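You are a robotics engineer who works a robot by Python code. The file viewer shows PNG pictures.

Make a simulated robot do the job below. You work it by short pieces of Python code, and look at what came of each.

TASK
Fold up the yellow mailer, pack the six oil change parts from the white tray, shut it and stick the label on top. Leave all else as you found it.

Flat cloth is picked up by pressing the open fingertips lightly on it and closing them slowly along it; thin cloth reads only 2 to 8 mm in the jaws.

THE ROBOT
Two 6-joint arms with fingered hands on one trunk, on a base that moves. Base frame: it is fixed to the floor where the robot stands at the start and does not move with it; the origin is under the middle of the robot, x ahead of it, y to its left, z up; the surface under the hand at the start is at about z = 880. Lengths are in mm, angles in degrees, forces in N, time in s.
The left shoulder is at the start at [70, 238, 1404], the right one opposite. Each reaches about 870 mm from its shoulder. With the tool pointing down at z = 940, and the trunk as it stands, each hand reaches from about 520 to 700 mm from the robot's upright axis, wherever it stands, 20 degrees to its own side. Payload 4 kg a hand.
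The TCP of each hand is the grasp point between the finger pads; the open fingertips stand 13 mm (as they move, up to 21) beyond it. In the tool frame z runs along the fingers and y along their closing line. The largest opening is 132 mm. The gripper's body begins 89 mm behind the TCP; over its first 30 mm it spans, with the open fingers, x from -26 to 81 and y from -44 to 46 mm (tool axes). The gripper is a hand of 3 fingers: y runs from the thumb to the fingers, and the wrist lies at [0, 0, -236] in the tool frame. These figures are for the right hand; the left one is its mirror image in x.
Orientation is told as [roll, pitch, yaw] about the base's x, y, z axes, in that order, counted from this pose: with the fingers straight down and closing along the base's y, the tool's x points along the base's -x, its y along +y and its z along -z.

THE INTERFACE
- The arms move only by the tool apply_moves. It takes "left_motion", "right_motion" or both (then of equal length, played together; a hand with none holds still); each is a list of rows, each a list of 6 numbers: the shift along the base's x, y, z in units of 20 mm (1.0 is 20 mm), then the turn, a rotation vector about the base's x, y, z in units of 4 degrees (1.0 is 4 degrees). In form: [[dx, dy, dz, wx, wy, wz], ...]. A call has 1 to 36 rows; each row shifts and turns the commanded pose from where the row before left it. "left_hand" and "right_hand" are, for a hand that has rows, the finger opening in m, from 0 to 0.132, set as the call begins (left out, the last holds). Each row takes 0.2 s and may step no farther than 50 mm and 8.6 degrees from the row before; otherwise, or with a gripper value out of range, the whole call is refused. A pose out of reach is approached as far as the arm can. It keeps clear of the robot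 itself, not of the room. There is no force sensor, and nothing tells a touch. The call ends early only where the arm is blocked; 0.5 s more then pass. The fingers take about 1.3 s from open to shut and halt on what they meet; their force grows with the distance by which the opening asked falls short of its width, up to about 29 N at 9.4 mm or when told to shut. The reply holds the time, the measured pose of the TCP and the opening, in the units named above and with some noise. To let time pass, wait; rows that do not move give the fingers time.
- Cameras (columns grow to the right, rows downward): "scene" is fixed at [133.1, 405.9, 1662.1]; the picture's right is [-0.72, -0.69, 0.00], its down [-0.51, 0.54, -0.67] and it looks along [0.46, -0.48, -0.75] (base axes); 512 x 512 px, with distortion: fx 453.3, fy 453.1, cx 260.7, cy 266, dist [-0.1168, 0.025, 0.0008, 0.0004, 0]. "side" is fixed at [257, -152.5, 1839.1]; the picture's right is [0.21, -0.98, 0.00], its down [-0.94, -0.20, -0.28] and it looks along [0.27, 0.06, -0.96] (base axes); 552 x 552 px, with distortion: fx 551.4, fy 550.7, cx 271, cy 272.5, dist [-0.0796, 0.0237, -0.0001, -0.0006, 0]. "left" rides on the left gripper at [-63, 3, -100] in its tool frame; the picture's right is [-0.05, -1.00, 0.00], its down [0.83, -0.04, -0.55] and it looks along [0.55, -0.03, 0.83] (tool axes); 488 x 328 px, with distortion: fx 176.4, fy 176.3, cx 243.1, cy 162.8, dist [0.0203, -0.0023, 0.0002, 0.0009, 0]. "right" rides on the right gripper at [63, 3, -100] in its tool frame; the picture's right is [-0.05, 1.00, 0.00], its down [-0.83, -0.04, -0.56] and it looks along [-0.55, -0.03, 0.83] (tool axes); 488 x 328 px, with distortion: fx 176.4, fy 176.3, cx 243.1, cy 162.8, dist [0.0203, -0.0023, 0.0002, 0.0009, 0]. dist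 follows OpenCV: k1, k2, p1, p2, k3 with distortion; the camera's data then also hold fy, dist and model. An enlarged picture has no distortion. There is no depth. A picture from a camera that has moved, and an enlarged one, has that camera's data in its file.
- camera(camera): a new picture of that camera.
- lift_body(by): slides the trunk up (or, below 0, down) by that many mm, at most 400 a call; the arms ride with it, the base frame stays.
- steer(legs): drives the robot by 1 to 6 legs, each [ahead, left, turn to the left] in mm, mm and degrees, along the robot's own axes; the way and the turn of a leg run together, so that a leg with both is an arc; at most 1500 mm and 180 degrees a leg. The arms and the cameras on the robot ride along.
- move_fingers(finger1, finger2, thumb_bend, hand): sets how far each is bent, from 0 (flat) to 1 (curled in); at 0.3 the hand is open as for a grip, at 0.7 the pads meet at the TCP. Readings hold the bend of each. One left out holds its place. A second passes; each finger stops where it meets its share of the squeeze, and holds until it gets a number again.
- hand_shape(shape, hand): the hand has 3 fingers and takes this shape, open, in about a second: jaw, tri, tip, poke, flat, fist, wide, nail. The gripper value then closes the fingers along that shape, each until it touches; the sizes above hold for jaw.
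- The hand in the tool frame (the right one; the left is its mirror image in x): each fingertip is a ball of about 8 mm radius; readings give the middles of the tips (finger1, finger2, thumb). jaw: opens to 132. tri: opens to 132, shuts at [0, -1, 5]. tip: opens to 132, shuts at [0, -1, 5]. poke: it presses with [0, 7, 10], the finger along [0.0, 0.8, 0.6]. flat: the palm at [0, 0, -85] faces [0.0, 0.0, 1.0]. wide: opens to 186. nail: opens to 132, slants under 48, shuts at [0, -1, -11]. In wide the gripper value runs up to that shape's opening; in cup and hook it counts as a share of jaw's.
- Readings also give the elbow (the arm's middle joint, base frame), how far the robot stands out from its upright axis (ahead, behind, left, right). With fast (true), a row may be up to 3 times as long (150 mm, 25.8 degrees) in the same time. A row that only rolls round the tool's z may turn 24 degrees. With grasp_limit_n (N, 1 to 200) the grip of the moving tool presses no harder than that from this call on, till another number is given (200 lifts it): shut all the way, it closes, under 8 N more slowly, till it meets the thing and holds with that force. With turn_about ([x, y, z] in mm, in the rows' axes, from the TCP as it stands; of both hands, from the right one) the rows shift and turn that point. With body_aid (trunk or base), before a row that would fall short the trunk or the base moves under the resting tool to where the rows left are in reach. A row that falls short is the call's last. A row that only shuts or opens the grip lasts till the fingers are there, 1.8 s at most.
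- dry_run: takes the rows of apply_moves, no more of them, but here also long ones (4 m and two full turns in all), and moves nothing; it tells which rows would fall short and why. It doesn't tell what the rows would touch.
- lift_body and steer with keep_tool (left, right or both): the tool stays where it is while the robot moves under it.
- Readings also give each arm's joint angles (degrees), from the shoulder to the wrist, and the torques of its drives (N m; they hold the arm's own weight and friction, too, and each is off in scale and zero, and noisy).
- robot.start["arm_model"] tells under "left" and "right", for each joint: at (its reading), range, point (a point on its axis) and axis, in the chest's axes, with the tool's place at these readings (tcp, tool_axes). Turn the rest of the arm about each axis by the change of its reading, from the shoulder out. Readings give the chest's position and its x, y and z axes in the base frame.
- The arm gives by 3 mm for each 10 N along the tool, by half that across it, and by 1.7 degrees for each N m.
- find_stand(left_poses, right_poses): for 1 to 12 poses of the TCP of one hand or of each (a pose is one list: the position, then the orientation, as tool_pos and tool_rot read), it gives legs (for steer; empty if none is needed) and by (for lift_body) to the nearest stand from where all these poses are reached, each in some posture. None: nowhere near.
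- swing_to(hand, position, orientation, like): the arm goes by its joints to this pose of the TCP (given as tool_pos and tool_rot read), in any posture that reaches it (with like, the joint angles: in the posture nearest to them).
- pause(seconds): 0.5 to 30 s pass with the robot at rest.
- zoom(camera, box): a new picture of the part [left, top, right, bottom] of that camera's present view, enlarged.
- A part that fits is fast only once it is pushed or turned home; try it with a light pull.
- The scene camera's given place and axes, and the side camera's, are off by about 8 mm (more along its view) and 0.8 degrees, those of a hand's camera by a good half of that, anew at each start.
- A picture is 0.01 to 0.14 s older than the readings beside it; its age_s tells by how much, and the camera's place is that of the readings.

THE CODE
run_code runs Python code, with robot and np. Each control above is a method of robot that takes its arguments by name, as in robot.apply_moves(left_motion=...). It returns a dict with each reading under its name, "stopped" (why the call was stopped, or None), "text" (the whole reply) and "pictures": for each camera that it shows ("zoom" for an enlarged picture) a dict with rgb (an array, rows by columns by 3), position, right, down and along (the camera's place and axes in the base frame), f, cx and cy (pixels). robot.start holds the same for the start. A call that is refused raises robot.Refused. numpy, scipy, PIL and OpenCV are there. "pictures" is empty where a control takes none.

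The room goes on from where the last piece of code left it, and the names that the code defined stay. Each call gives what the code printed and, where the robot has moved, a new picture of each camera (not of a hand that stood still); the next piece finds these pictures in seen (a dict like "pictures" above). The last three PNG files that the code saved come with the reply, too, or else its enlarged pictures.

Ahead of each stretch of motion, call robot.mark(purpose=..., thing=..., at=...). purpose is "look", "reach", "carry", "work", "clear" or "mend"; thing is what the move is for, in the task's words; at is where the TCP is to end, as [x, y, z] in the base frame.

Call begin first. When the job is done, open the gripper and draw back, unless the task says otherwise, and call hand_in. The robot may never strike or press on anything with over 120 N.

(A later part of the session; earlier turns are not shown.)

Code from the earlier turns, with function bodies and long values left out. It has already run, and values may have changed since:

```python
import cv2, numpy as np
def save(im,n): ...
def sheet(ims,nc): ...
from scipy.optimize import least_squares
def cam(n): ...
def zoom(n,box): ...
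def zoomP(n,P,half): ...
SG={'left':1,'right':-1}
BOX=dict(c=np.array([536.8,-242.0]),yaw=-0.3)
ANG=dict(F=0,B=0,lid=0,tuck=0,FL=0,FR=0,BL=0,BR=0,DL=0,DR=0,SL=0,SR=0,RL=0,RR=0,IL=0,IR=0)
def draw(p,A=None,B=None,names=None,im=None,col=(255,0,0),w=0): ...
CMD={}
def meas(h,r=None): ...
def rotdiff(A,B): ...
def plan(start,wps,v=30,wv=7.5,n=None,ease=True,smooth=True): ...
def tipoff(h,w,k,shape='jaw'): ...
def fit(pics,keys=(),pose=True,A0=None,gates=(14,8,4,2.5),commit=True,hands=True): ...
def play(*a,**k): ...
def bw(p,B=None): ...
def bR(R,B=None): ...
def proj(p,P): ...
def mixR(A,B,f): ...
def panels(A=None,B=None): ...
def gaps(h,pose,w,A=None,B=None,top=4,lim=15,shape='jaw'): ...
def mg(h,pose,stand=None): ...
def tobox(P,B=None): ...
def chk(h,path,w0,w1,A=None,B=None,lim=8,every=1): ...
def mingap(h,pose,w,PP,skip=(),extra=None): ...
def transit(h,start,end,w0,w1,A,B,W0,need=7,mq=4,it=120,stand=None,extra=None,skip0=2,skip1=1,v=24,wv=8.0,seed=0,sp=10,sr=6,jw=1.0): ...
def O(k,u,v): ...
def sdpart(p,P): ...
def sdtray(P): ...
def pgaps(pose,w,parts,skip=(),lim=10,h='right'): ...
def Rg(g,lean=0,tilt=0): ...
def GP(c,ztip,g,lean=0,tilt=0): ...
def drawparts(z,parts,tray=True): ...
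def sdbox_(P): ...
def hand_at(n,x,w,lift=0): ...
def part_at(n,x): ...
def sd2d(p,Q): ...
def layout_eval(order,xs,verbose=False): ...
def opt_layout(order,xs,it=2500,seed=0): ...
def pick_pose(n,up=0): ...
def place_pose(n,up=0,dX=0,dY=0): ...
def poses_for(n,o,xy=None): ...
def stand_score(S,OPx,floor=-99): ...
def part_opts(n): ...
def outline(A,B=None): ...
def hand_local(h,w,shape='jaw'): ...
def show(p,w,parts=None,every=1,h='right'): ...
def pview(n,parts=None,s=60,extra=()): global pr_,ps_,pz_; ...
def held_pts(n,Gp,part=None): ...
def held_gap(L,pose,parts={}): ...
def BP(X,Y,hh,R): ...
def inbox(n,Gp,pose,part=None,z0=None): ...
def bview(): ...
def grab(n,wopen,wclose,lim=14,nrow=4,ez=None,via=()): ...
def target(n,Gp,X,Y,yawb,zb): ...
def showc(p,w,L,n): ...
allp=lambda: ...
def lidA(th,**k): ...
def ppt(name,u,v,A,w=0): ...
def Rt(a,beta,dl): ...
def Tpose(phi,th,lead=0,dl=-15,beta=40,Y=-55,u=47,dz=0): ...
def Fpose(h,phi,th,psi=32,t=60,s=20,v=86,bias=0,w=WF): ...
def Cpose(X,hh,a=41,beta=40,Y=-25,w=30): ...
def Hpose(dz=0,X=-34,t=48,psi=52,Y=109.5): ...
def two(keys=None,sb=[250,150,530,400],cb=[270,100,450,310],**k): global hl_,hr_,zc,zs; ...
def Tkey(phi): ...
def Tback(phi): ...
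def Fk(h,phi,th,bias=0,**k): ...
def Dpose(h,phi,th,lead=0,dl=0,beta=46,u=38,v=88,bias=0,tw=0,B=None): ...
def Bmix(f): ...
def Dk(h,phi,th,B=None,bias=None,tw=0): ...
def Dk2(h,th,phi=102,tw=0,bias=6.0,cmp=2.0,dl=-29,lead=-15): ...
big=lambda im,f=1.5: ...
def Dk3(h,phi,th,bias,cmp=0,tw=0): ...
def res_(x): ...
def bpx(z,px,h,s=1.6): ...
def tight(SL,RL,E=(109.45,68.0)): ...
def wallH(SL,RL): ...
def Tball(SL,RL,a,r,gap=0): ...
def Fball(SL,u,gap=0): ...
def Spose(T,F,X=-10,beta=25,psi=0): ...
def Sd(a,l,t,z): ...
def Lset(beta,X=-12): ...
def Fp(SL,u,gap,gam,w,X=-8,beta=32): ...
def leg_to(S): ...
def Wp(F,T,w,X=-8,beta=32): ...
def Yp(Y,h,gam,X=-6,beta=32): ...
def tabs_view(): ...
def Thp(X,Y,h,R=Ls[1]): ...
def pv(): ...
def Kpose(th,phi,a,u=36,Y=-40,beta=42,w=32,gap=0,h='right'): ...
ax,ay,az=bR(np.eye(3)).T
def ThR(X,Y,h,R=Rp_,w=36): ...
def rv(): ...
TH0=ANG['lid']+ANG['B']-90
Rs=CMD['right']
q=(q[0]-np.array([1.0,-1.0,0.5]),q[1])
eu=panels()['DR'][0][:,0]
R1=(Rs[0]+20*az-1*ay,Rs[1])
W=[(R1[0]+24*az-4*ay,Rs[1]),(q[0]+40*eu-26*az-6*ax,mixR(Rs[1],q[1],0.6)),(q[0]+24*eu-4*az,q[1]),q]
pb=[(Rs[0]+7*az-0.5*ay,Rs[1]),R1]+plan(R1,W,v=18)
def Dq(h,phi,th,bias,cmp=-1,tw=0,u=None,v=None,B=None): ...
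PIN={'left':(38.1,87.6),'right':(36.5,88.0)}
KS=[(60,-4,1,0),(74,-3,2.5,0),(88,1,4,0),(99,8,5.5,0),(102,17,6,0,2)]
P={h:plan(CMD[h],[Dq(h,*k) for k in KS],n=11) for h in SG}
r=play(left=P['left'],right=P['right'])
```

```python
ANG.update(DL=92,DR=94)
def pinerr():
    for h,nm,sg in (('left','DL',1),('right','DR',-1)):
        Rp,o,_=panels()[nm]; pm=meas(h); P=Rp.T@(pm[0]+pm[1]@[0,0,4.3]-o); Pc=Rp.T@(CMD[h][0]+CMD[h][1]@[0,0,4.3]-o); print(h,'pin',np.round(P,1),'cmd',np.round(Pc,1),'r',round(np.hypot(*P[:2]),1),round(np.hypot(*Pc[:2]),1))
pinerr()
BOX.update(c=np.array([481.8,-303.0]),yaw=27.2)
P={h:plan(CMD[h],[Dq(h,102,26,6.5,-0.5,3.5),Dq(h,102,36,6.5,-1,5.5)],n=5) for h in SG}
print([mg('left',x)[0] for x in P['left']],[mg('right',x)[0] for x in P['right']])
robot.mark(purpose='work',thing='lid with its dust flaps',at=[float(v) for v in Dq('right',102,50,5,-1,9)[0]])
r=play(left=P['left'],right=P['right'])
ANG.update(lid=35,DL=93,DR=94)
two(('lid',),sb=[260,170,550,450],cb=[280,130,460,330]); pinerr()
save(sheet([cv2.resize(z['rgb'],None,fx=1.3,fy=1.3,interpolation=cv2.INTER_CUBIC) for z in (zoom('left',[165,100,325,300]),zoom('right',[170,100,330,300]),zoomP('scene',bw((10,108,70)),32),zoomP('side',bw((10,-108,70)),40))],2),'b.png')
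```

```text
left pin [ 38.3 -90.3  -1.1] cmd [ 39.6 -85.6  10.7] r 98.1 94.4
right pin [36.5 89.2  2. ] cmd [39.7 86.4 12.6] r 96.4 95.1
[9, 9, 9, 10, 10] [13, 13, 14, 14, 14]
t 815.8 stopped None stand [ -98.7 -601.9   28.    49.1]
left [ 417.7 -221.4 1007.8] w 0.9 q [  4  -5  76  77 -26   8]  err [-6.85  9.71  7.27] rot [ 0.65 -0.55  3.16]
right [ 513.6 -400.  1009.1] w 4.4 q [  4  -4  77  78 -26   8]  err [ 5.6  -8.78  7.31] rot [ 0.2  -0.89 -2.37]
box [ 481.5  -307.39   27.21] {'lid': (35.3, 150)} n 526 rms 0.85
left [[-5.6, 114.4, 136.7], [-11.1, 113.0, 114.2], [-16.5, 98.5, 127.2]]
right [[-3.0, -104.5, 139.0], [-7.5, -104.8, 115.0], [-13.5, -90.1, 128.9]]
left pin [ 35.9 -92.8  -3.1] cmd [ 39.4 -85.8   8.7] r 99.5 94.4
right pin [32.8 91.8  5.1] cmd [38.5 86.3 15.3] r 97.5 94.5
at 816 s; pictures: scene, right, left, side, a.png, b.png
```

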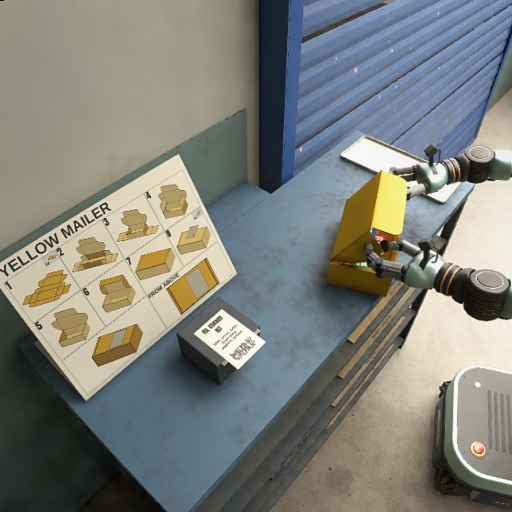

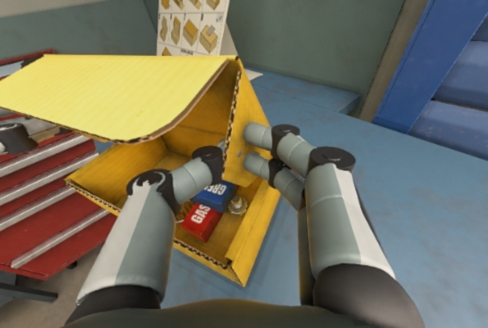

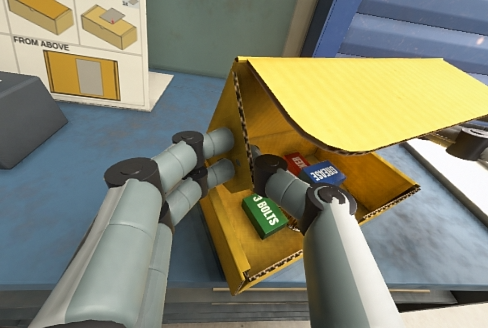

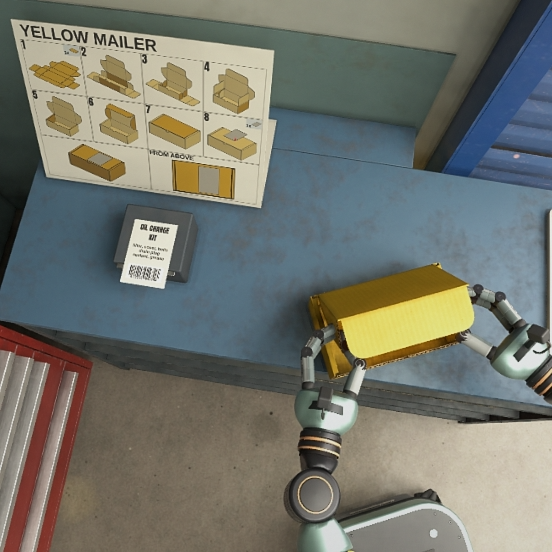

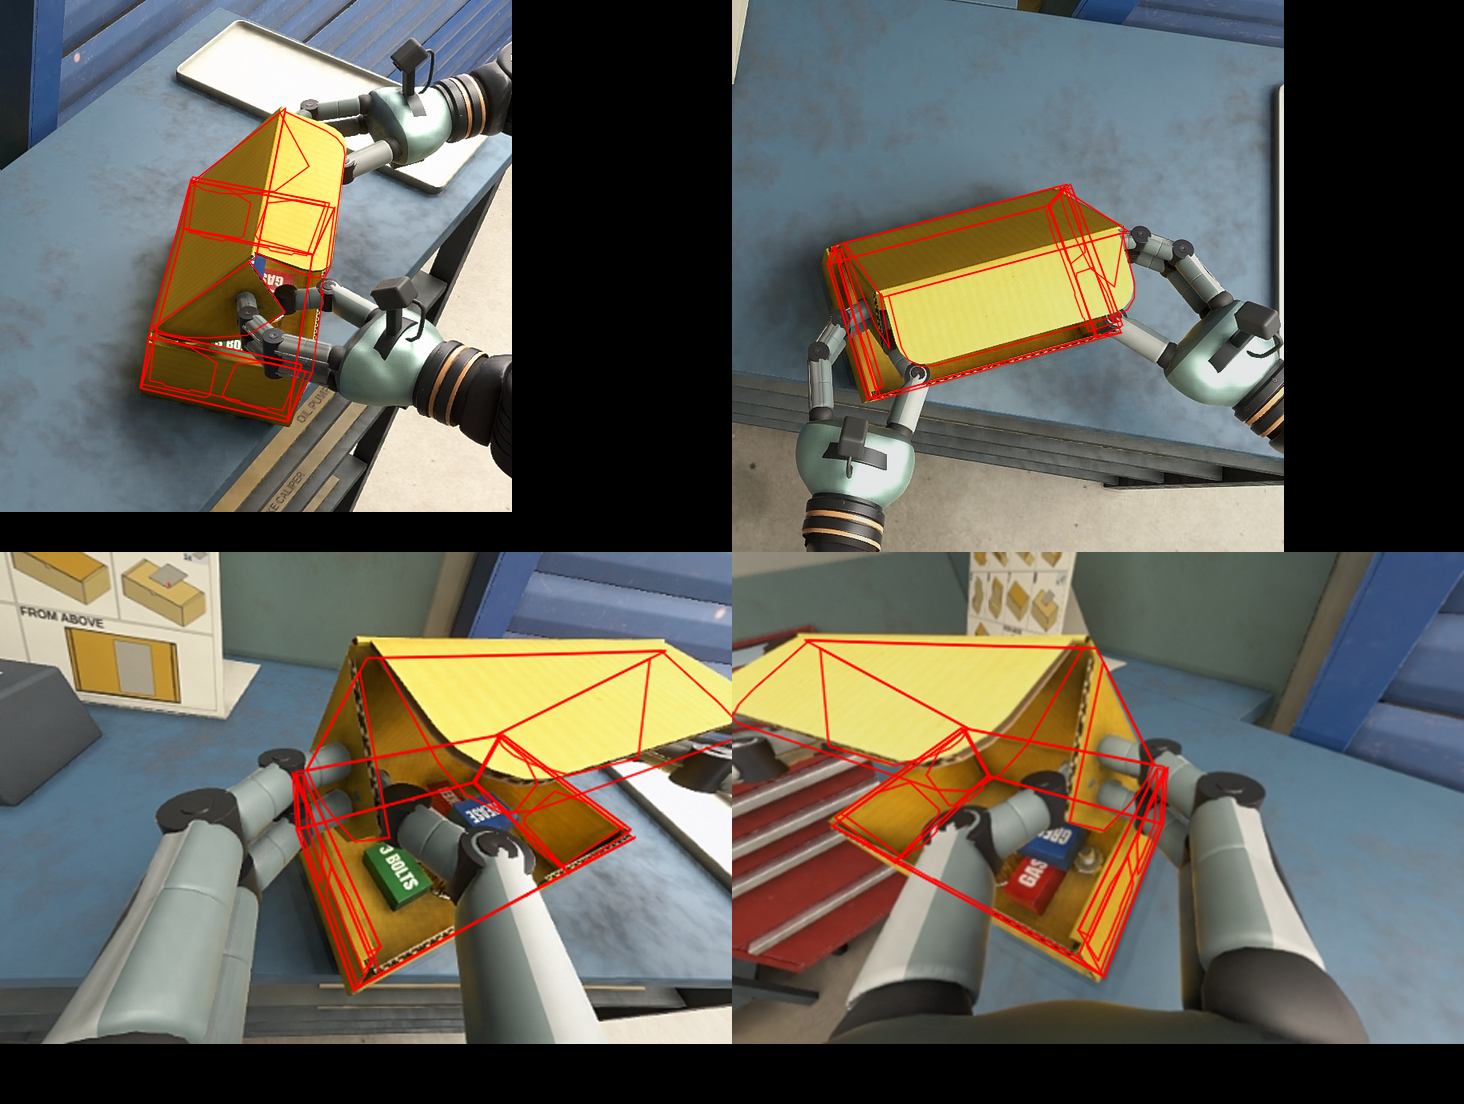

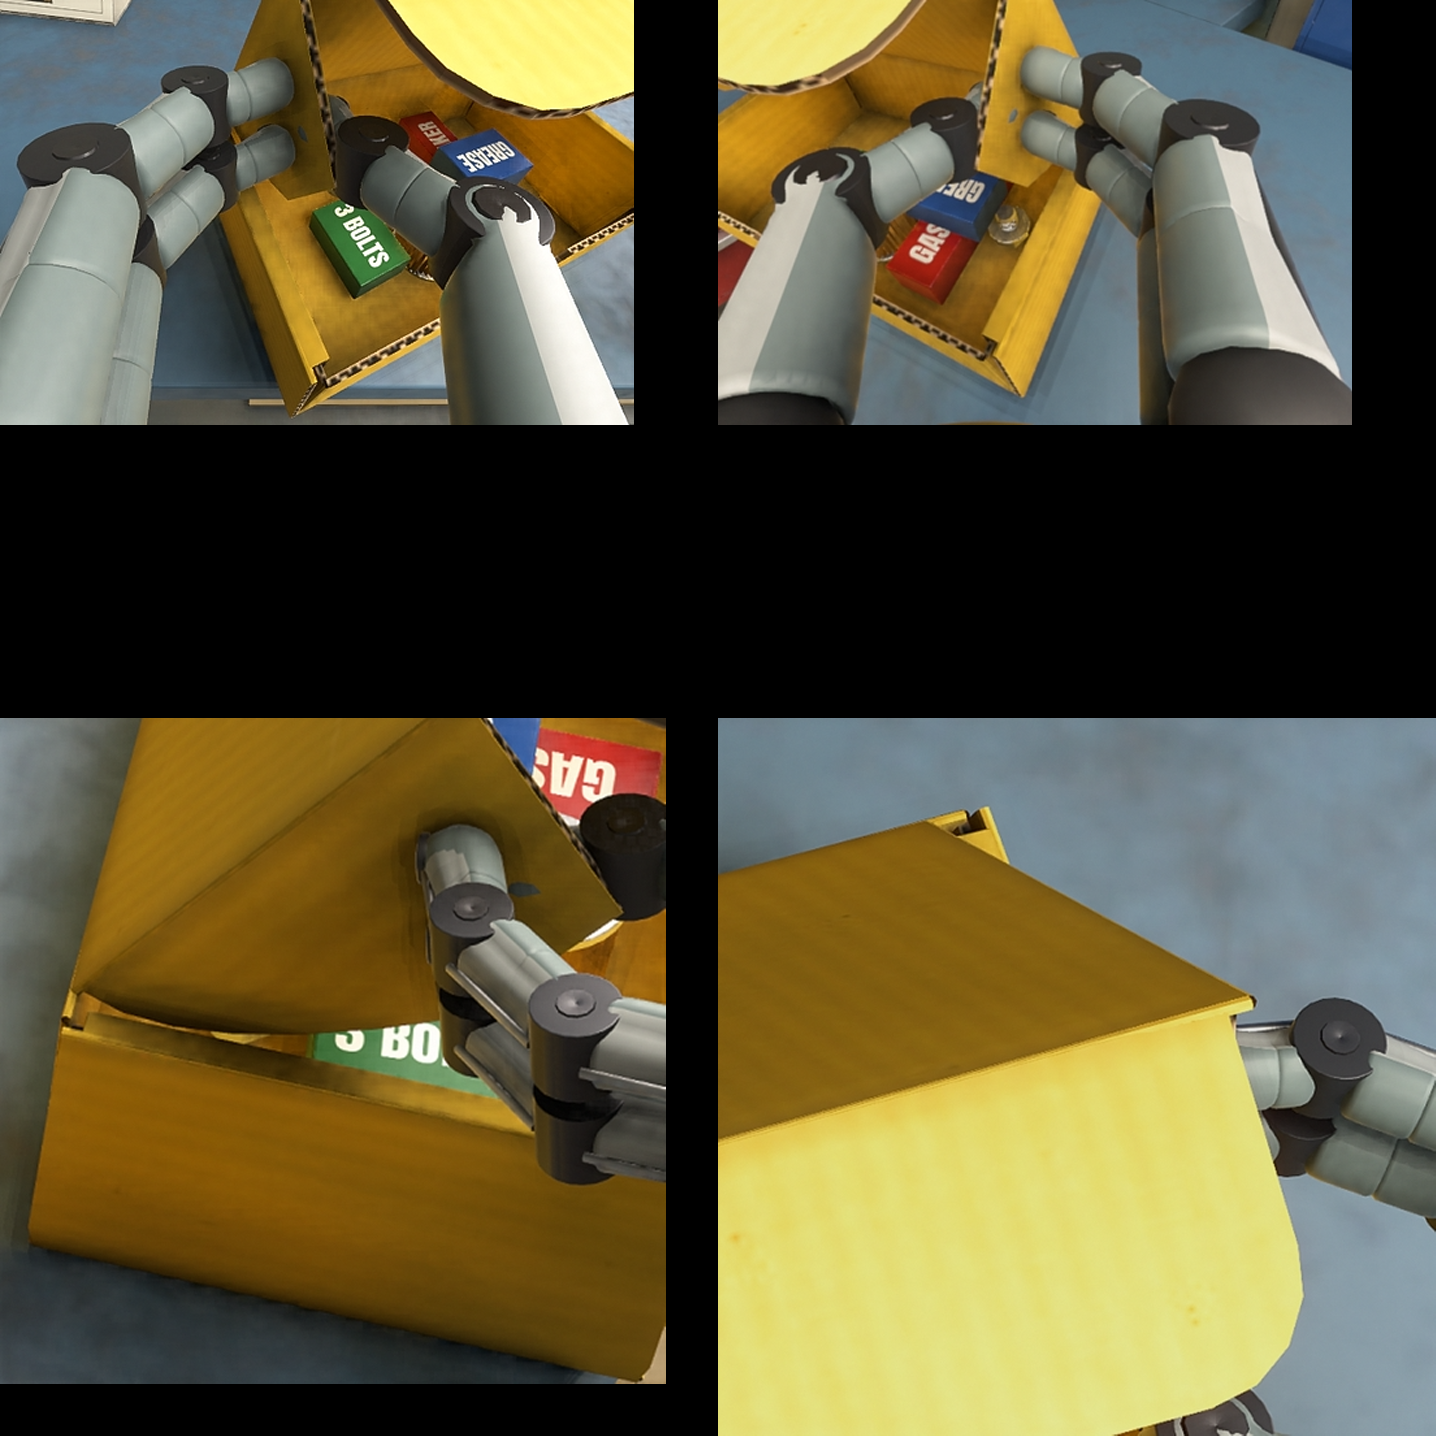

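```python
BOX.update(c=np.array([481.0,-304.5]),yaw=27.2); ANG.update(lid=34.5)
KS=[(102,43,6.5,-2,7),(102,49,4,-2.5,9),(102,51,-3,-2.5,10),(102,51,-7.5,-2.5,10)]
P={h:plan(CMD[h],[Dq(h,*k) for k in KS],n=7) for h in SG}
print([mg('left',x) for x in P['left'][-1:]],[mg('right',x) for x in P['right'][-1:]])
A=lidA(50,DL=88,DR=88)
for h in SG: print(h,np.round(tobox(P[h][-1][0]),1),gaps(h,P[h][-1],0,A,top=6,lim=20))
r=play(left=P['left'],right=P['right'])
ANG.update(lid=50,DL=89,DR=89)
two(('lid',),sb=[260,190,550,450],cb=[280,140,460,330]); pinerr()
save(sheet([cv2.resize(z['rgb'],None,fx=1.3,fy=1.3,interpolation=cv2.INTER_CUBIC) for z in (zoom('left',[165,100,325,300]),zoom('right',[170,100,330,300]),zoomP('scene',bw((0,108,70)),36),zoomP('side',bw((0,-108,70)),40))],2),'b.png')
```

```text
[(15, [7, -3, 60, 118, -34, -37])] [(20, [6, -1, 62, 119, -33, -37])]
left [-29.6 104.   97. ] [(-4.8, 'DL', 'f2tip', 46, -78), (4.0, 'RL', 'f2tip', 3, 21), (4.3, 'IL', 'f2tip', -14, 21), (4.6, 'SL', 'f2tip', 83, 21), (8.0, 'tuck', 'th', 73, 95), (10.0, 'FL', 'f2tip', 52, 78)]
right [ -28.9 -104.3   98.5] [(-4.4, 'DR', 'f2tip', 45, 78), (5.3, 'RR', 'f2tip', 4, -21), (5.4, 'IR', 'f2tip', -15, -21), (5.9, 'SR', 'f2tip', 84, -21), (6.7, 'tuck', 'th', 72, -95), (11.6, 'FR', 'f2tip', 53, -80)]
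t 817.7 stopped None stand [ -98.7 -601.9   28.    48.5]
left [ 406.8 -224.5  982.7] w 0.2 q [  6  -3  63 118 -33 -37]  err [-0.35  1.04  5.47] rot [-0.24 -0.62  1.38]
right [ 503.  -408.5  984.9] w 3.5 q [  5  -2  63 119 -32 -37]  err [0.02 2.   6.17] rot [ 0.3  -0.42 -0.87]
box [ 487.3  -318.76   27.  ] {'lid': (55.2, 116)} n 405 rms 0.7
left [[-20.4, 126.1, 114.1], [-20.2, 127.6, 90.4], [-29.2, 112.5, 102.3]]
right [[-18.2, -93.0, 116.1], [-19.8, -93.7, 92.5], [-28.2, -79.4, 104.4]]
left pin [ 29.1 -94.4 -15.5] cmd [ 33.6 -91.3 -14.3] r 98.7 97.3
right pin [25.5 93.9 17.9] cmd [31.1 91.  16.3] r 97.3 96.2
at 818 s; pictures: scene, right, left, side, a.png, b.png
```

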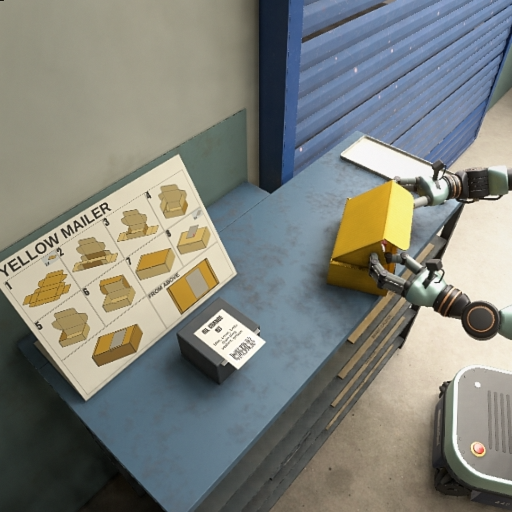

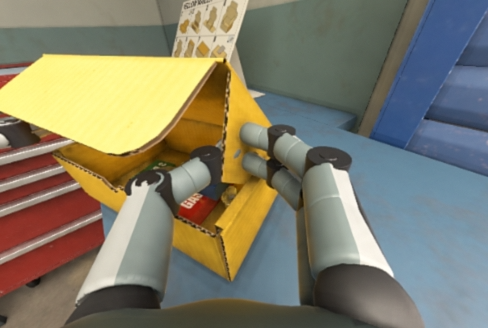

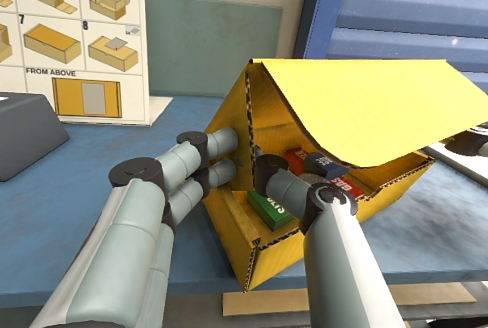

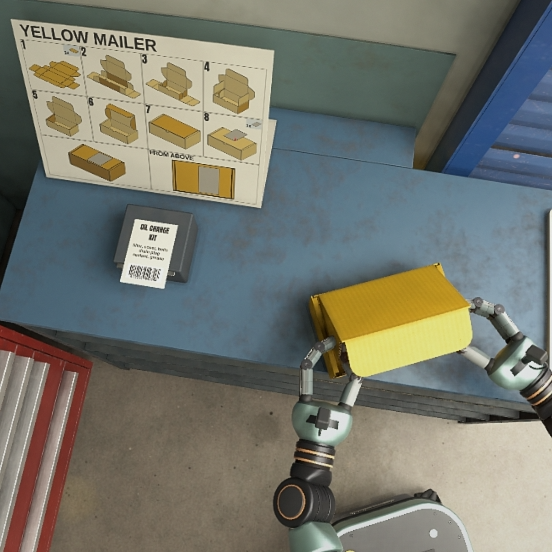

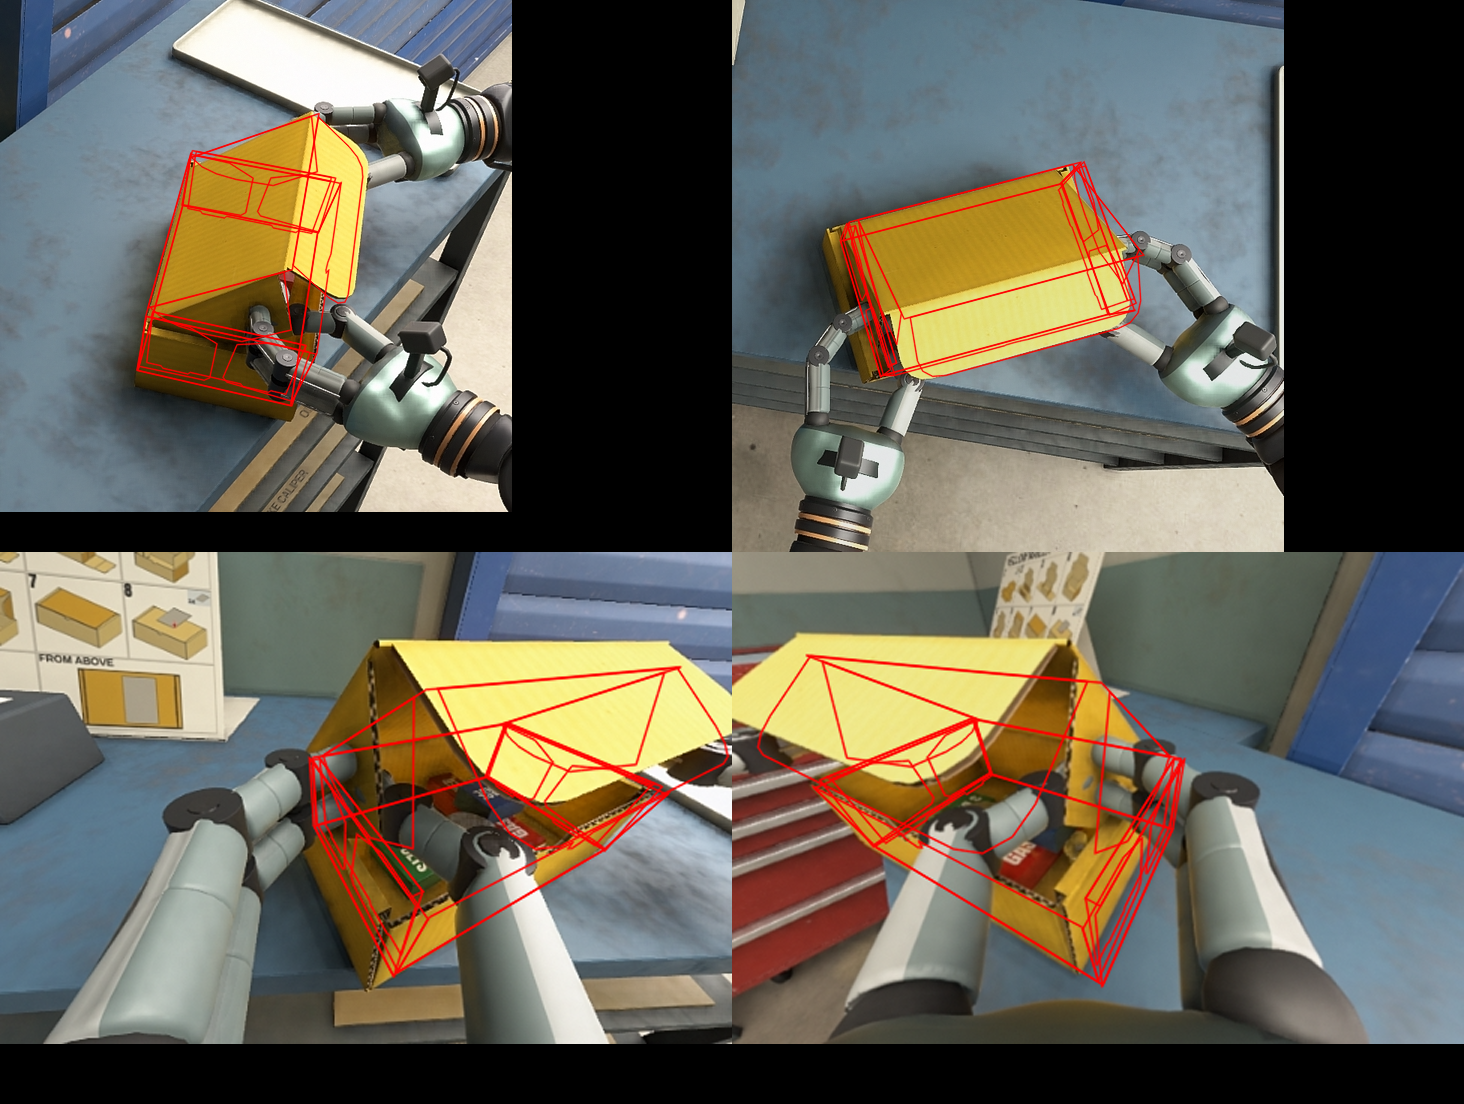

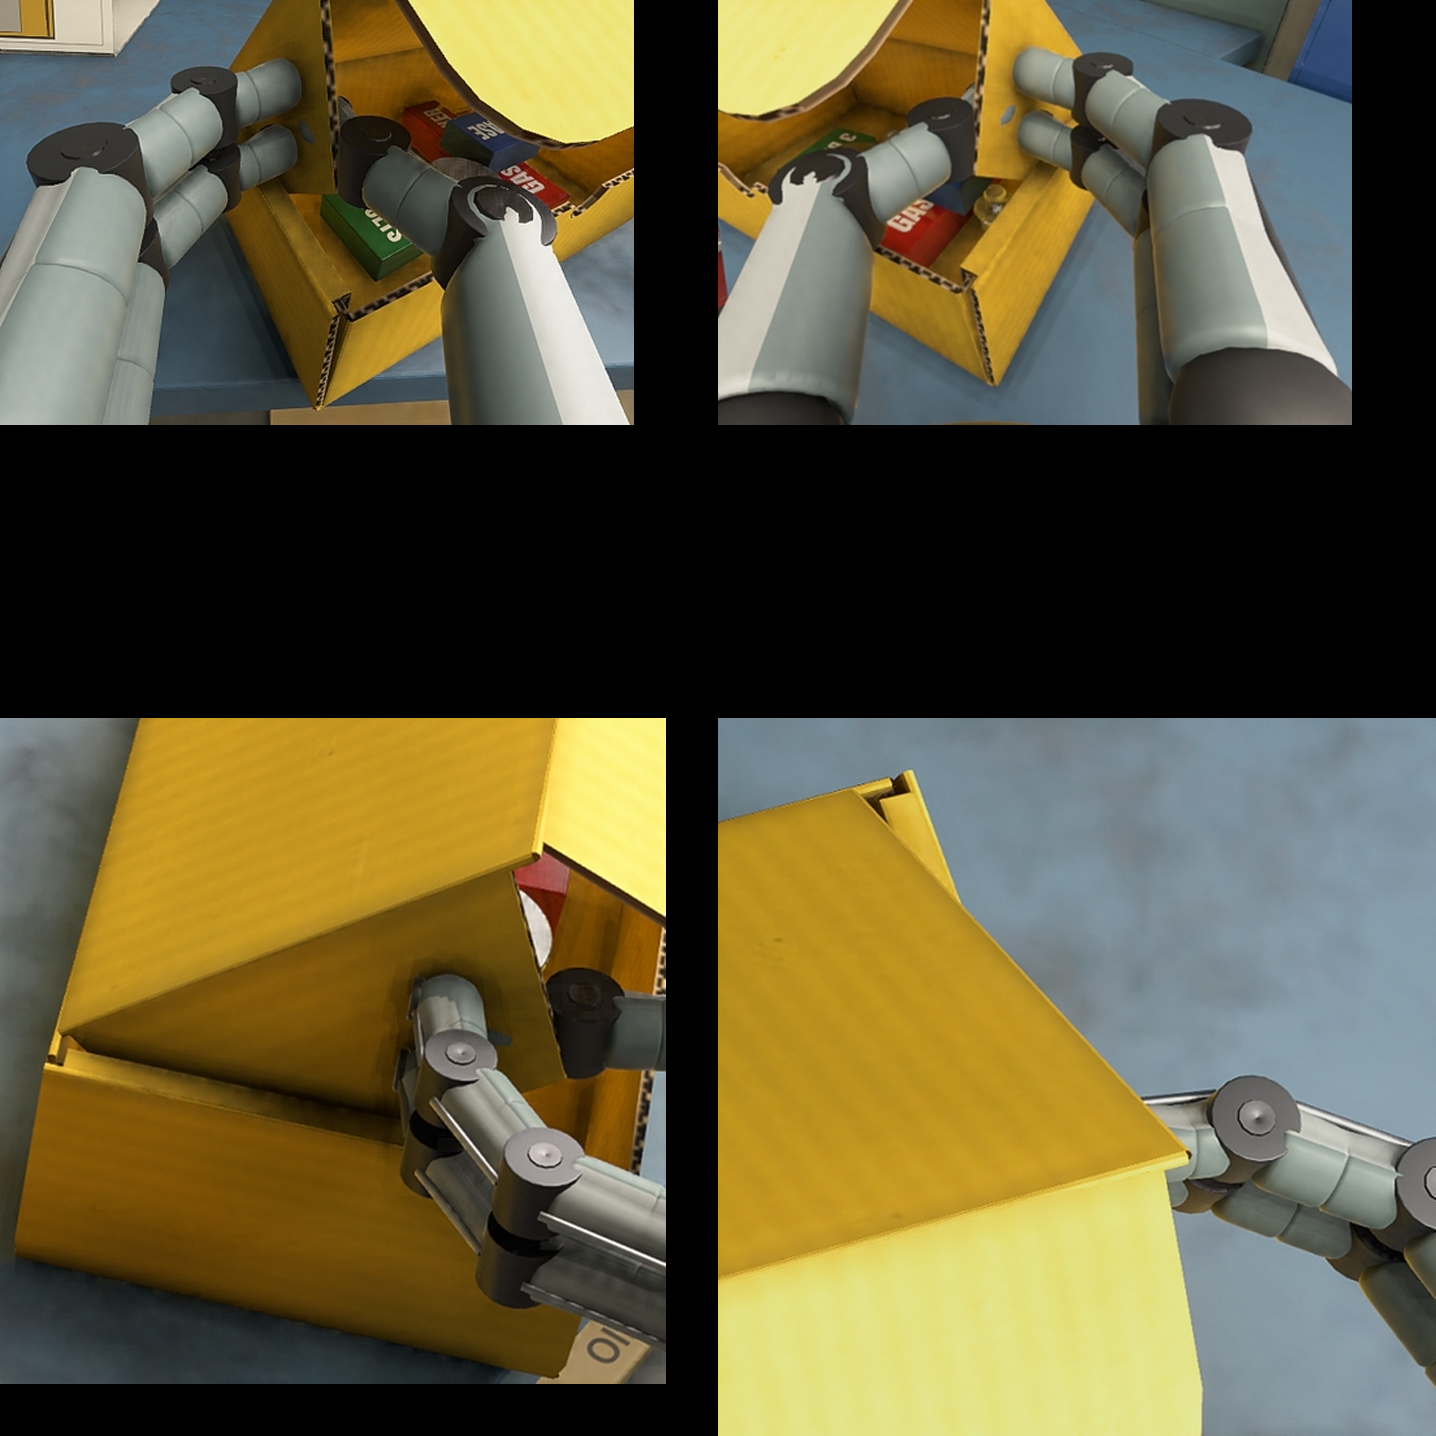

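```python
zA=zoomP('scene',bw((0,108,70)),36); zB=zoomP('side',bw((0,-108,70)),40)
BOX.update(c=np.array([481.0,-304.5]),yaw=27.2); ANG.update(lid=48,DL=89,DR=89)
def mfit(obs,keys,commit=True,prior=0.05):
    x0=np.array([*BOX['c'],BOX['yaw']]+[ANG[k] for k in keys],float)
    def un(x): return {**ANG,**dict(zip(keys,x[3:]))},dict(c=x[:2],yaw=x[2])
    def f(x):
        PP=panels(*un(x)); o=[]
        for z,n,uv,px in obs:
            Rp,t,_=PP[n]; P=t+Rp@np.r_[uv,[0]*(3-len(uv))]; o+=list((proj(z,P)[0]-px)*((P-z['position'])@z['along'])/z['f'])
        return np.r_[o,(x-x0)*prior]
    s=least_squares(f,x0,loss='soft_l1',f_scale=1.5); a,b=un(s.x)
    print('box',np.round(s.x[:3],1),{k:round(float(a[k]),1) for k in keys}); print(np.round(s.fun[:2*len(obs)].reshape(-1,2),1).tolist())
    if commit: ANG.update(a); BOX.update(b)
sa=lambda x,y:np.array([x,y-718])/1.3; sb_=lambda x,y:np.array([x-718,y-718])/1.3
hl_=cam('left'); hr_=cam('right')
obs=[(zA,'SL',(-1,-67.4,-1.2),sa(17,1252)),(zA,'SL',(-1,67.4,-1.2),sa(556,1376)),(zA,'SL',(69.5,-67.4),sa(50,1067)),(zA,'lid',(129,102.5),sa(538,856)),(zA,'lid',(0,102.5),sa(62,1030)),(zA,'DL',(59.5,-101.5),sa(563,1072)),
 (zB,'lid',(129,-102.5),sb_(1188,1156)),(zB,'SR',(69.5,67.4),sb_(909,773)),(zB,'lid',(0,-102.5),sb_(858,790)),
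 (hl_,'lid',(129,102.5),(251,61)),(hl_,'lid',(129,-102.5),(445,61)),(hl_,'SL',(-1,67.4,-1),(246,291)),
 (hr_,'lid',(129,-102.5),(223,60)),(hr_,'lid',(129,102.5),(44,56)),(hr_,'SR',(-1,-67.4,-1),(230,281))]
mfit(obs,('lid','B','DL'))
ANG.update(tuck=71); two(None,sb=[260,190,550,450],cb=[280,140,460,330]); pinerr()
```

```text
box [ 479.1 -305.3   27.3] {'lid': 48.2, 'B': 89.4, 'DL': 88.4}
[[-0.9, 0.1], [0.2, 0.2], [-0.5, -1.6], [-1.0, 0.1], [-1.2, 0.2], [-0.1, -0.0], [0.3, 0.1], [0.2, 0.1], [-0.1, -0.2], [0.8, 1.7], [0.0, 1.3], [-0.2, 3.9], [0.5, -1.5], [-1.9, -2.2], [0.4, -0.0]]
left [[-18.8, 110.4, 114.1], [-18.5, 111.9, 90.4], [-27.6, 96.9, 102.3]]
right [[-17.5, -108.7, 116.1], [-19.1, -109.4, 92.5], [-27.5, -95.1, 104.4]]
left pin [ 37.2 -88.8   0.6] cmd [ 41.4 -85.3   1.9] r 96.3 94.8
right pin [34.7 89.4  2.5] cmd [40.  85.9  0.8] r 95.9 94.7
at 818 s; pictures: a.png
```

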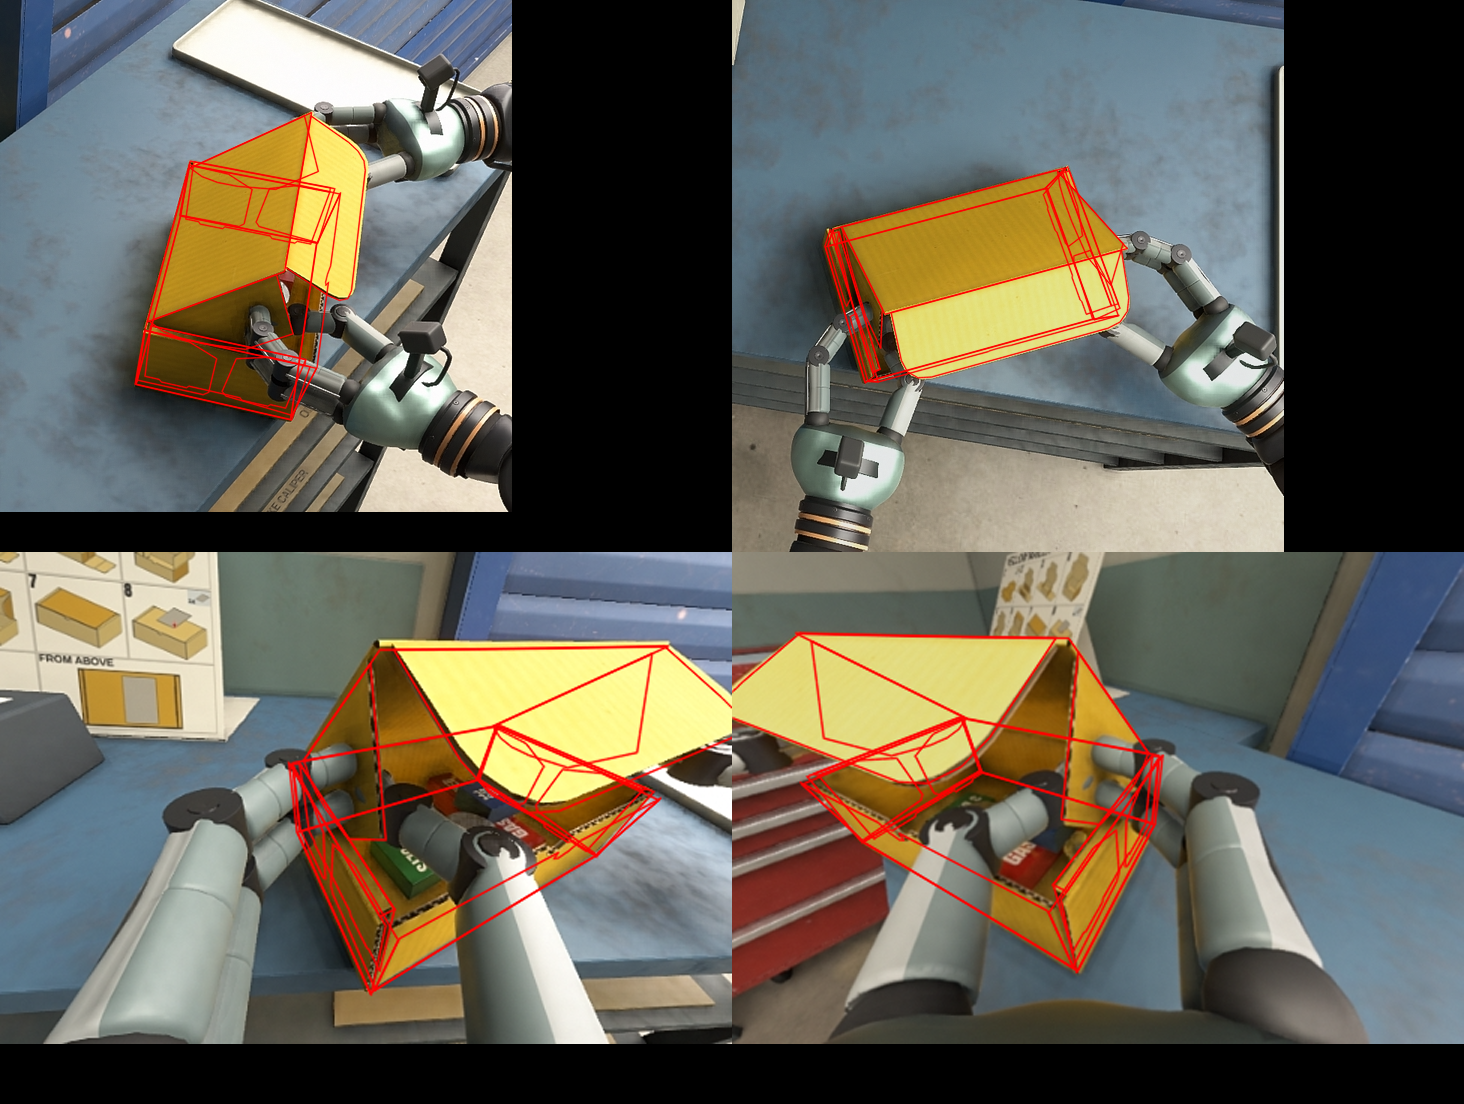

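```python
z1=zoom('left',[215,205,315,272]); z2=zoom('right',[165,195,265,262])
for Fa in (89.5,):
    ANG.update(F=Fa); save(sheet([cv2.resize(draw(z,names=['F','SL','SR']),None,fx=1.4,fy=1.4,interpolation=cv2.INTER_CUBIC) for z in (z1,z2)],2),'b.png')
def Gpose(th,a,s=15,Y=-62,beta=38,w=38,gap=0):
    P=ppt('lid',129-s,Y,lidA(th),-(9.5+gap)); R=Rt(a,beta,0); return (P-R@tipoff('right',w,'f2'),R)
def tuck_for(p,th,w=38):
    T=p[0]+p[1]@tipoff('right',w,'th'); Rp,o,_=panels(lidA(th))['lid']; L=Rp.T@(T-o)-[129,0,0]; d=np.hypot(L[0],L[2]); return round(np.degrees(np.arctan2(L[2],L[0])+np.arcsin(9.5/d)),1),round(np.sqrt(d*d-90),1)
for w in (38,44):
  for th,a,s in ((47,5,13),(47,12,13),(47,20,13),(49,30,14),(52,42,15),(61,52,15),(66,56,15),(72,45,16),(80,33,17),(91,28,18)):
    p=Gpose(th,a,s,w=w); ph,u=tuck_for(p,th,w); A=lidA(th,tuck=min(ph,115) if th<70 else 92)
    tip=tobox(ppt('tuck',63,0,A))
    print(w,th,a,'tuck',ph,u,'tip',np.round(tip[[0,2]]),mg('right',p),gaps('right',p,w,A,top=4,lim=12))
```

```text
38 47 5 tuck 55.9 38.6 tip [-89. 144.] (19, [34, -3, 65, 35, -92, 5]) [(-0.5, 'tuck', 'thtip', 38, -52), (-0.4, 'lid', 'f2tip', 116, -61)]
38 47 12 tuck 65.6 39.0 tip [-85. 134.] (19, [29, -4, 72, 34, -89, 1]) [(-0.4, 'lid', 'f2tip', 116, -61), (-0.4, 'tuck', 'thtip', 38, -52)]
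38 47 20 tuck 76.3 39.8 tip [-80. 123.] (17, [24, -4, 78, 34, -83, -4]) [(-0.4, 'lid', 'f2tip', 116, -61), (-0.4, 'tuck', 'thtip', 39, -52)]
38 49 30 tuck 87.9 40.8 tip [-73. 109.] (12, [18, -4, 83, 35, -74, -11]) [(-0.4, 'lid', 'f2tip', 114, -62), (-0.4, 'tuck', 'thtip', 40, -52)]
38 52 42 tuck 100.1 42.7 tip [-64.  94.] (11, [11, -4, 86, 39, -63, -22]) [(-0.5, 'lid', 'f2tip', 114, -61), (-0.4, 'tuck', 'thtip', 42, -52)]
38 61 52 tuck 101.2 42.9 tip [-65.  73.] (11, [5, -4, 85, 46, -51, -37]) [(-0.5, 'lid', 'f2tip', 113, -62), (-0.5, 'tuck', 'thtip', 42, -52)]
38 66 56 tuck 100.1 42.7 tip [-66.  61.] (12, [4, -4, 84, 51, -47, -44]) [(-0.5, 'lid', 'f2tip', 113, -62), (-0.4, 'tuck', 'thtip', 42, -52), (4.1, 'F', 'thtip', 82, 52)]
38 72 45 tuck 80.6 38.5 tip [-73.  49.] (11, [6, -4, 85, 43, -56, -30]) [(-0.4, 'lid', 'f2tip', 112, -62), (6.5, 'tuck', 'f1tip', -16, -43), (8.0, 'F', 'thtip', 78, 52)]
38 80 33 tuck 53.8 35.2 tip [-69.  30.] (11, [11, -4, 82, 38, -66, -19]) [(-0.4, 'lid', 'f2tip', 111, -62), (9.5, 'tuck', 'f2tip', -8, -62)]
38 91 28 tuck 30.0 34.5 tip [-59.   5.] (12, [13, -4, 77, 37, -67, -17]) [(-0.5, 'lid', 'f2tip', 111, -62), (10.4, 'tuck', 'f2tip', -8, -62)]
44 47 5 tuck 54.9 44.4 tip [-89. 145.] (19, [34, -3, 66, 35, -93, 5]) [(-0.5, 'tuck', 'thtip', 44, -52), (-0.4, 'lid', 'f2tip', 116, -61)]
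44 47 12 tuck 64.2 44.8 tip [-86. 135.] (19, [29, -4, 73, 34, -89, 1]) [(-0.5, 'tuck', 'thtip', 44, -52), (-0.4, 'lid', 'f2tip', 116, -61)]
44 47 20 tuck 74.6 45.7 tip [-81. 125.] (16, [23, -4, 79, 34, -83, -4]) [(-0.5, 'tuck', 'thtip', 45, -52), (-0.4, 'lid', 'f2tip', 116, -61)]
44 49 30 tuck 85.9 46.6 tip [-75. 110.] (12, [17, -4, 84, 35, -74, -11]) [(-0.4, 'lid', 'f2tip', 114, -62), (-0.4, 'tuck', 'thtip', 46, -52)]
44 52 42 tuck 97.8 48.5 tip [-66.  95.] (11, [11, -4, 86, 39, -62, -22]) [(-0.5, 'lid', 'f2tip', 114, -61), (-0.4, 'tuck', 'thtip', 48, -52)]
44 61 52 tuck 98.9 48.7 tip [-67.  73.] (11, [5, -4, 85, 46, -51, -37]) [(-0.5, 'lid', 'f2tip', 113, -62), (-0.5, 'tuck', 'thtip', 48, -52), (10.9, 'F', 'thtip', 88, 52)]
44 66 56 tuck 97.8 48.5 tip [-68.  62.] (12, [4, -4, 83, 52, -46, -45]) [(-0.5, 'lid', 'f2tip', 113, -62), (-0.4, 'tuck', 'thtip', 48, -52), (1.0, 'F', 'thtip', 77, 52)]
44 72 45 tuck 78.3 44.3 tip [-73.  49.] (11, [6, -4, 85, 43, -56, -30]) [(-0.4, 'lid', 'f2tip', 112, -62), (6.5, 'tuck', 'f1tip', -16, -43), (9.8, 'F', 'thtip', 74, 52)]
44 80 33 tuck 52.3 41.1 tip [-69.  30.] (11, [10, -4, 82, 38, -65, -19]) [(-0.4, 'lid', 'f2tip', 111, -62), (9.5, 'tuck', 'f2tip', -8, -62)]
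44 91 28 tuck 29.6 40.3 tip [-59.   5.] (12, [12, -4, 78, 37, -67, -17]) [(-0.5, 'lid', 'f2tip', 111, -62), (10.4, 'tuck', 'f2tip', -8, -62)]
at 818 s; pictures: b.png
```

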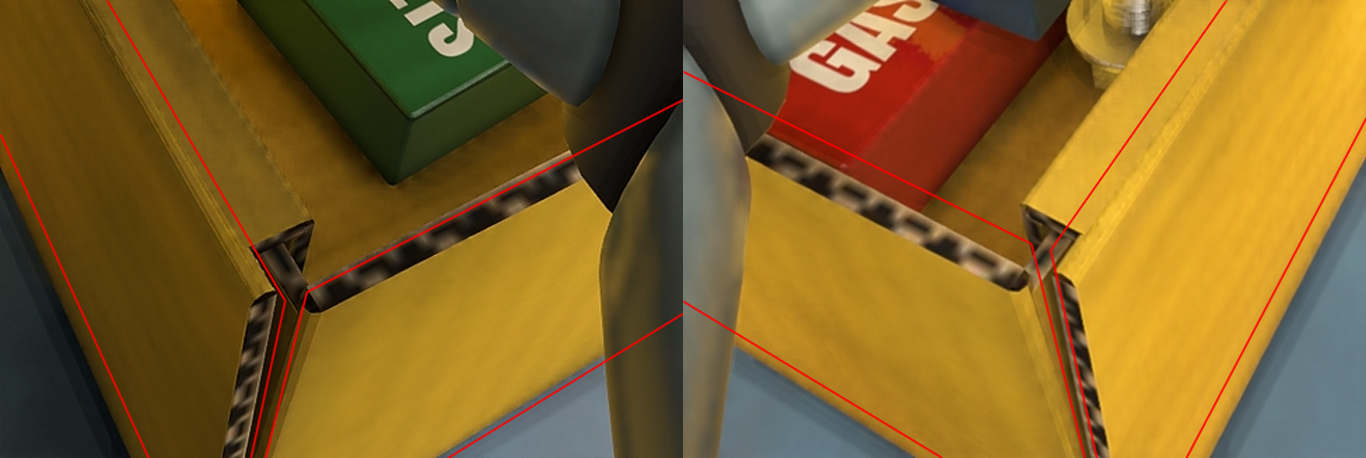

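```python
ANG.update(F=88); ax,ay,az=bR(np.eye(3)).T; E3=bR(np.eye(3))
WG=36
for th,a,s in ((47,3,19),(49,20,17.5),(52,38,16),(55,54,14.5),(61,61,14.5),(66,64,15),(72,50,16),(80,36,17),(91,30,18)):
    p=Gpose(th,a,s,w=WG); ph,u=tuck_for(p,th,WG); A=lidA(th,tuck=min(ph,115) if th<70 else 96)
    print(th,a,'tuck',ph,u,'tip',np.round(tobox(ppt('tuck',63,0,A))[[0,2]]),mg('right',p),gaps('right',p,WG,A,top=4,lim=12))
Rs=CMD['right']; Rm=(meas('right')[0]-[0,0,2],Rs[1]); G0=Gpose(45,3,19,w=WG,gap=7); A=lidA(46,tuck=71,DL=88,DR=88)
print(np.round(tobox(Rm[0])),np.round(tobox(G0[0])),np.round(rotdiff(G0[1],Rs[1])))
W0=[(Rm[0]+E3@[-38,-20,4],mixR(Rs[1],G0[1],0.08)),(Rm[0]+E3@[-42,-46,34],mixR(Rs[1],G0[1],0.4)),(G0[0]+E3@[-8,-45,16],mixR(Rs[1],G0[1],0.8))]
pb=transit('right',Rm,G0,2,WG,A,BOX,W0,need=8,it=150,skip0=2,skip1=1,v=20,wv=8.0)
chk('right',pb,2,WG,A,lim=14)
```

```text
47 3 tuck 62.2 31.6 tip [-87. 137.] (19, [37, -3, 60, 35, -92, 5]) [(-0.4, 'lid', 'f2tip', 110, -61), (-0.4, 'tuck', 'thtip', 31, -52)]
49 20 tuck 81.4 35.1 tip [-78. 114.] (17, [24, -4, 77, 34, -82, -4]) [(-0.5, 'lid', 'f2tip', 111, -62), (-0.4, 'tuck', 'thtip', 35, -52)]
52 38 tuck 97.9 39.2 tip [-66.  95.] (11, [13, -4, 85, 37, -66, -18]) [(-0.5, 'tuck', 'thtip', 39, -52), (-0.4, 'lid', 'f2tip', 113, -61)]
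55 54 tuck 110.6 42.8 tip [-54.  83.] (11, [6, -4, 85, 47, -50, -38]) [(-0.5, 'lid', 'f2tip', 114, -62), (-0.5, 'tuck', 'thtip', 42, -52)]
61 61 tuck 111.7 43.0 tip [-54.  70.] (12, [4, -4, 83, 56, -43, -52]) [(-0.5, 'tuck', 'thtip', 43, -52), (-0.4, 'lid', 'f2tip', 114, -62), (6.9, 'F', 'th', 82, 63)]
66 64 tuck 110.2 42.5 tip [-55.  60.] (12, [3, -4, 80, 63, -41, -60]) [(-1.6, 'F', 'thtip', 76, 56), (-0.5, 'lid', 'f2tip', 113, -62), (-0.4, 'tuck', 'thtip', 42, -52)]
72 50 tuck 88.1 37.2 tip [-69.  48.] (12, [5, -4, 84, 46, -51, -37]) [(-0.4, 'lid', 'f2tip', 112, -62), (1.9, 'F', 'thtip', 77, 52), (4.5, 'tuck', 'thtip', 35, -52)]
80 36 tuck 59.1 33.1 tip [-64.  30.] (11, [9, -4, 82, 39, -63, -22]) [(-0.4, 'lid', 'f2tip', 111, -62), (9.5, 'tuck', 'f2tip', -7, -62), (10.3, 'F', 'thtip', 73, 52)]
91 30 tuck 33.5 32.0 tip [-54.   5.] (12, [12, -4, 78, 38, -65, -19]) [(-0.5, 'lid', 'f2tip', 111, -62), (10.4, 'tuck', 'f2tip', -7, -62)]
[ -26. -103.  103.] [-26. -55. 169.] [-51.  -0.  56.]
transit cost 463 rows 13 margin 20.0 gap 8.2
0 [ -33 -109  105] 18 (23, [5, 0, 66, 112, -34, -29]) [(2.1, 'DR', 'thtip', 47, 99)]
1 [ -44 -120  113] 36 (26, [3, 4, 71, 103, -38, -18]) [(6.5, 'DR', 'thtip', 55, 117), (8.6, 'tuck', 'th', 70, -94)]
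2 [ -53 -128  123] 36 (30, [4, 7, 74, 98, -43, -12]) [(8.2, 'tuck', 'thtip', 61, -105)]
3 [ -60 -134  137] 36 (33, [5, 10, 75, 95, -50, -10]) [(9.1, 'tuck', 'thtip', 57, -112)]
4 [ -61 -134  150] 36 (35, [7, 12, 76, 91, -56, -6]) []
5 [ -55 -124  163] 36 (34, [10, 12, 78, 82, -61, 1]) []
6 [ -46 -109  175] 36 (32, [15, 10, 78, 74, -67, 6]) [(10.0, 'lid', 'f2tip', 129, -120), (11.3, 'DR', 'f2tip', -7, 129)]
7 [-37 -94 181] 36 (30, [20, 8, 76, 67, -73, 9]) [(8.5, 'lid', 'f2tip', 127, -105), (9.2, 'DR', 'f2tip', -18, 127), (10.0, 'tuck', 'f2tip', -17, -105)]
8 [-32 -85 181] 36 (28, [24, 6, 73, 60, -78, 10]) [(11.9, 'lid', 'f2tip', 123, -94), (12.6, 'tuck', 'f2tip', -22, -94), (13.3, 'DR', 'f2tip', -22, 123)]
9 [-29 -75 180] 36 (26, [29, 3, 70, 53, -83, 9]) []
10 [-27 -67 178] 36 (23, [33, 1, 66, 46, -88, 8]) [(13.5, 'tuck', 'thtip', 18, -60)]
11 [-26 -59 173] 36 (21, [37, -2, 61, 39, -91, 6]) [(9.1, 'tuck', 'thtip', 19, -54), (11.2, 'lid', 'f2tip', 112, -65)]
12 [-26 -55 169] 36 (19, [39, -3, 59, 36, -92, 5]) [(6.1, 'tuck', 'thtip', 21, -52), (8.5, 'lid', 'f2tip', 109, -61)]
at 818 s; pictures: none, as the robot has not moved
```

```python
off=[(-1,1,0),(-4,3,-1),(-4,0,-1),(-2,-2,0)]
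pb2=[Rm]+[(p[0]+E3@np.array(off[i] if i<4 else (0,0,1.5 if 5<=i<=9 else 0),float),p[1]) for i,p in enumerate(pb)]
chk('right',pb2[:6],2,WG,A,lim=14)
robot.mark(purpose='reach',thing='lid and its tuck flap',at=[float(v) for v in G0[0]])
r=play(None,pb2,rw=WG)
ANG.update(lid=45)
two(None,sb=[260,190,550,450],cb=[280,130,460,330]); pinerr()
```

```text
0 [ -26 -103  103] 18 (19, [6, -1, 63, 118, -33, -35]) [(1.8, 'DR', 'f2tip', 42, 72), (9.8, 'RR', 'f2tip', -1, -14), (9.8, 'SR', 'f2tip', 89, -14)]
1 [ -34 -108  105] 36 (23, [4, 0, 66, 112, -34, -29]) [(11.1, 'DR', 'thtip', 51, 104), (13.0, 'tuck', 'th', 73, -85)]
2 [ -48 -117  112] 36 (26, [3, 4, 71, 103, -38, -19]) [(9.4, 'tuck', 'th', 74, -91), (10.8, 'DR', 'thtip', 59, 120)]
3 [ -57 -128  122] 36 (30, [3, 7, 74, 98, -43, -13]) [(9.3, 'tuck', 'thtip', 59, -105)]
4 [ -62 -136  137] 36 (33, [4, 11, 76, 95, -50, -10]) [(11.6, 'tuck', 'thtip', 59, -114)]
5 [ -61 -134  150] 36 (35, [7, 12, 76, 91, -56, -6]) []
t 821.0 stopped None stand [ -98.7 -601.9   28.    49.3]
left [ 407.1 -225.9  982.1] w 0.2 q [  6  -3  63 117 -33 -36]  err [-0.05 -0.36  4.87] rot [-0.24 -0.31  0.48]
right [ 483.  -366.5 1052.2] w 36.0 q [ 39  -4  60  35 -93   5]  err [1.57 0.02 2.84] rot [-0.04 -0.02  0.21]
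left [[-19.6, 108.6, 113.8], [-20.1, 108.5, 89.8], [-28.1, 95.6, 101.7]]
right [[1.5, -43.6, 177.2], [0.5, -62.4, 161.2], [-50.6, -54.3, 167.1]]
left pin [ 42.8 -86.4   2.2] cmd [ 46.1 -82.8   2.1] r 96.4 94.8
right pin [ -4.6 134.6  48.9] cmd [ -1.6 133.5  49.6] r 134.7 133.5
at 821 s; pictures: scene, right, side, a.png
```

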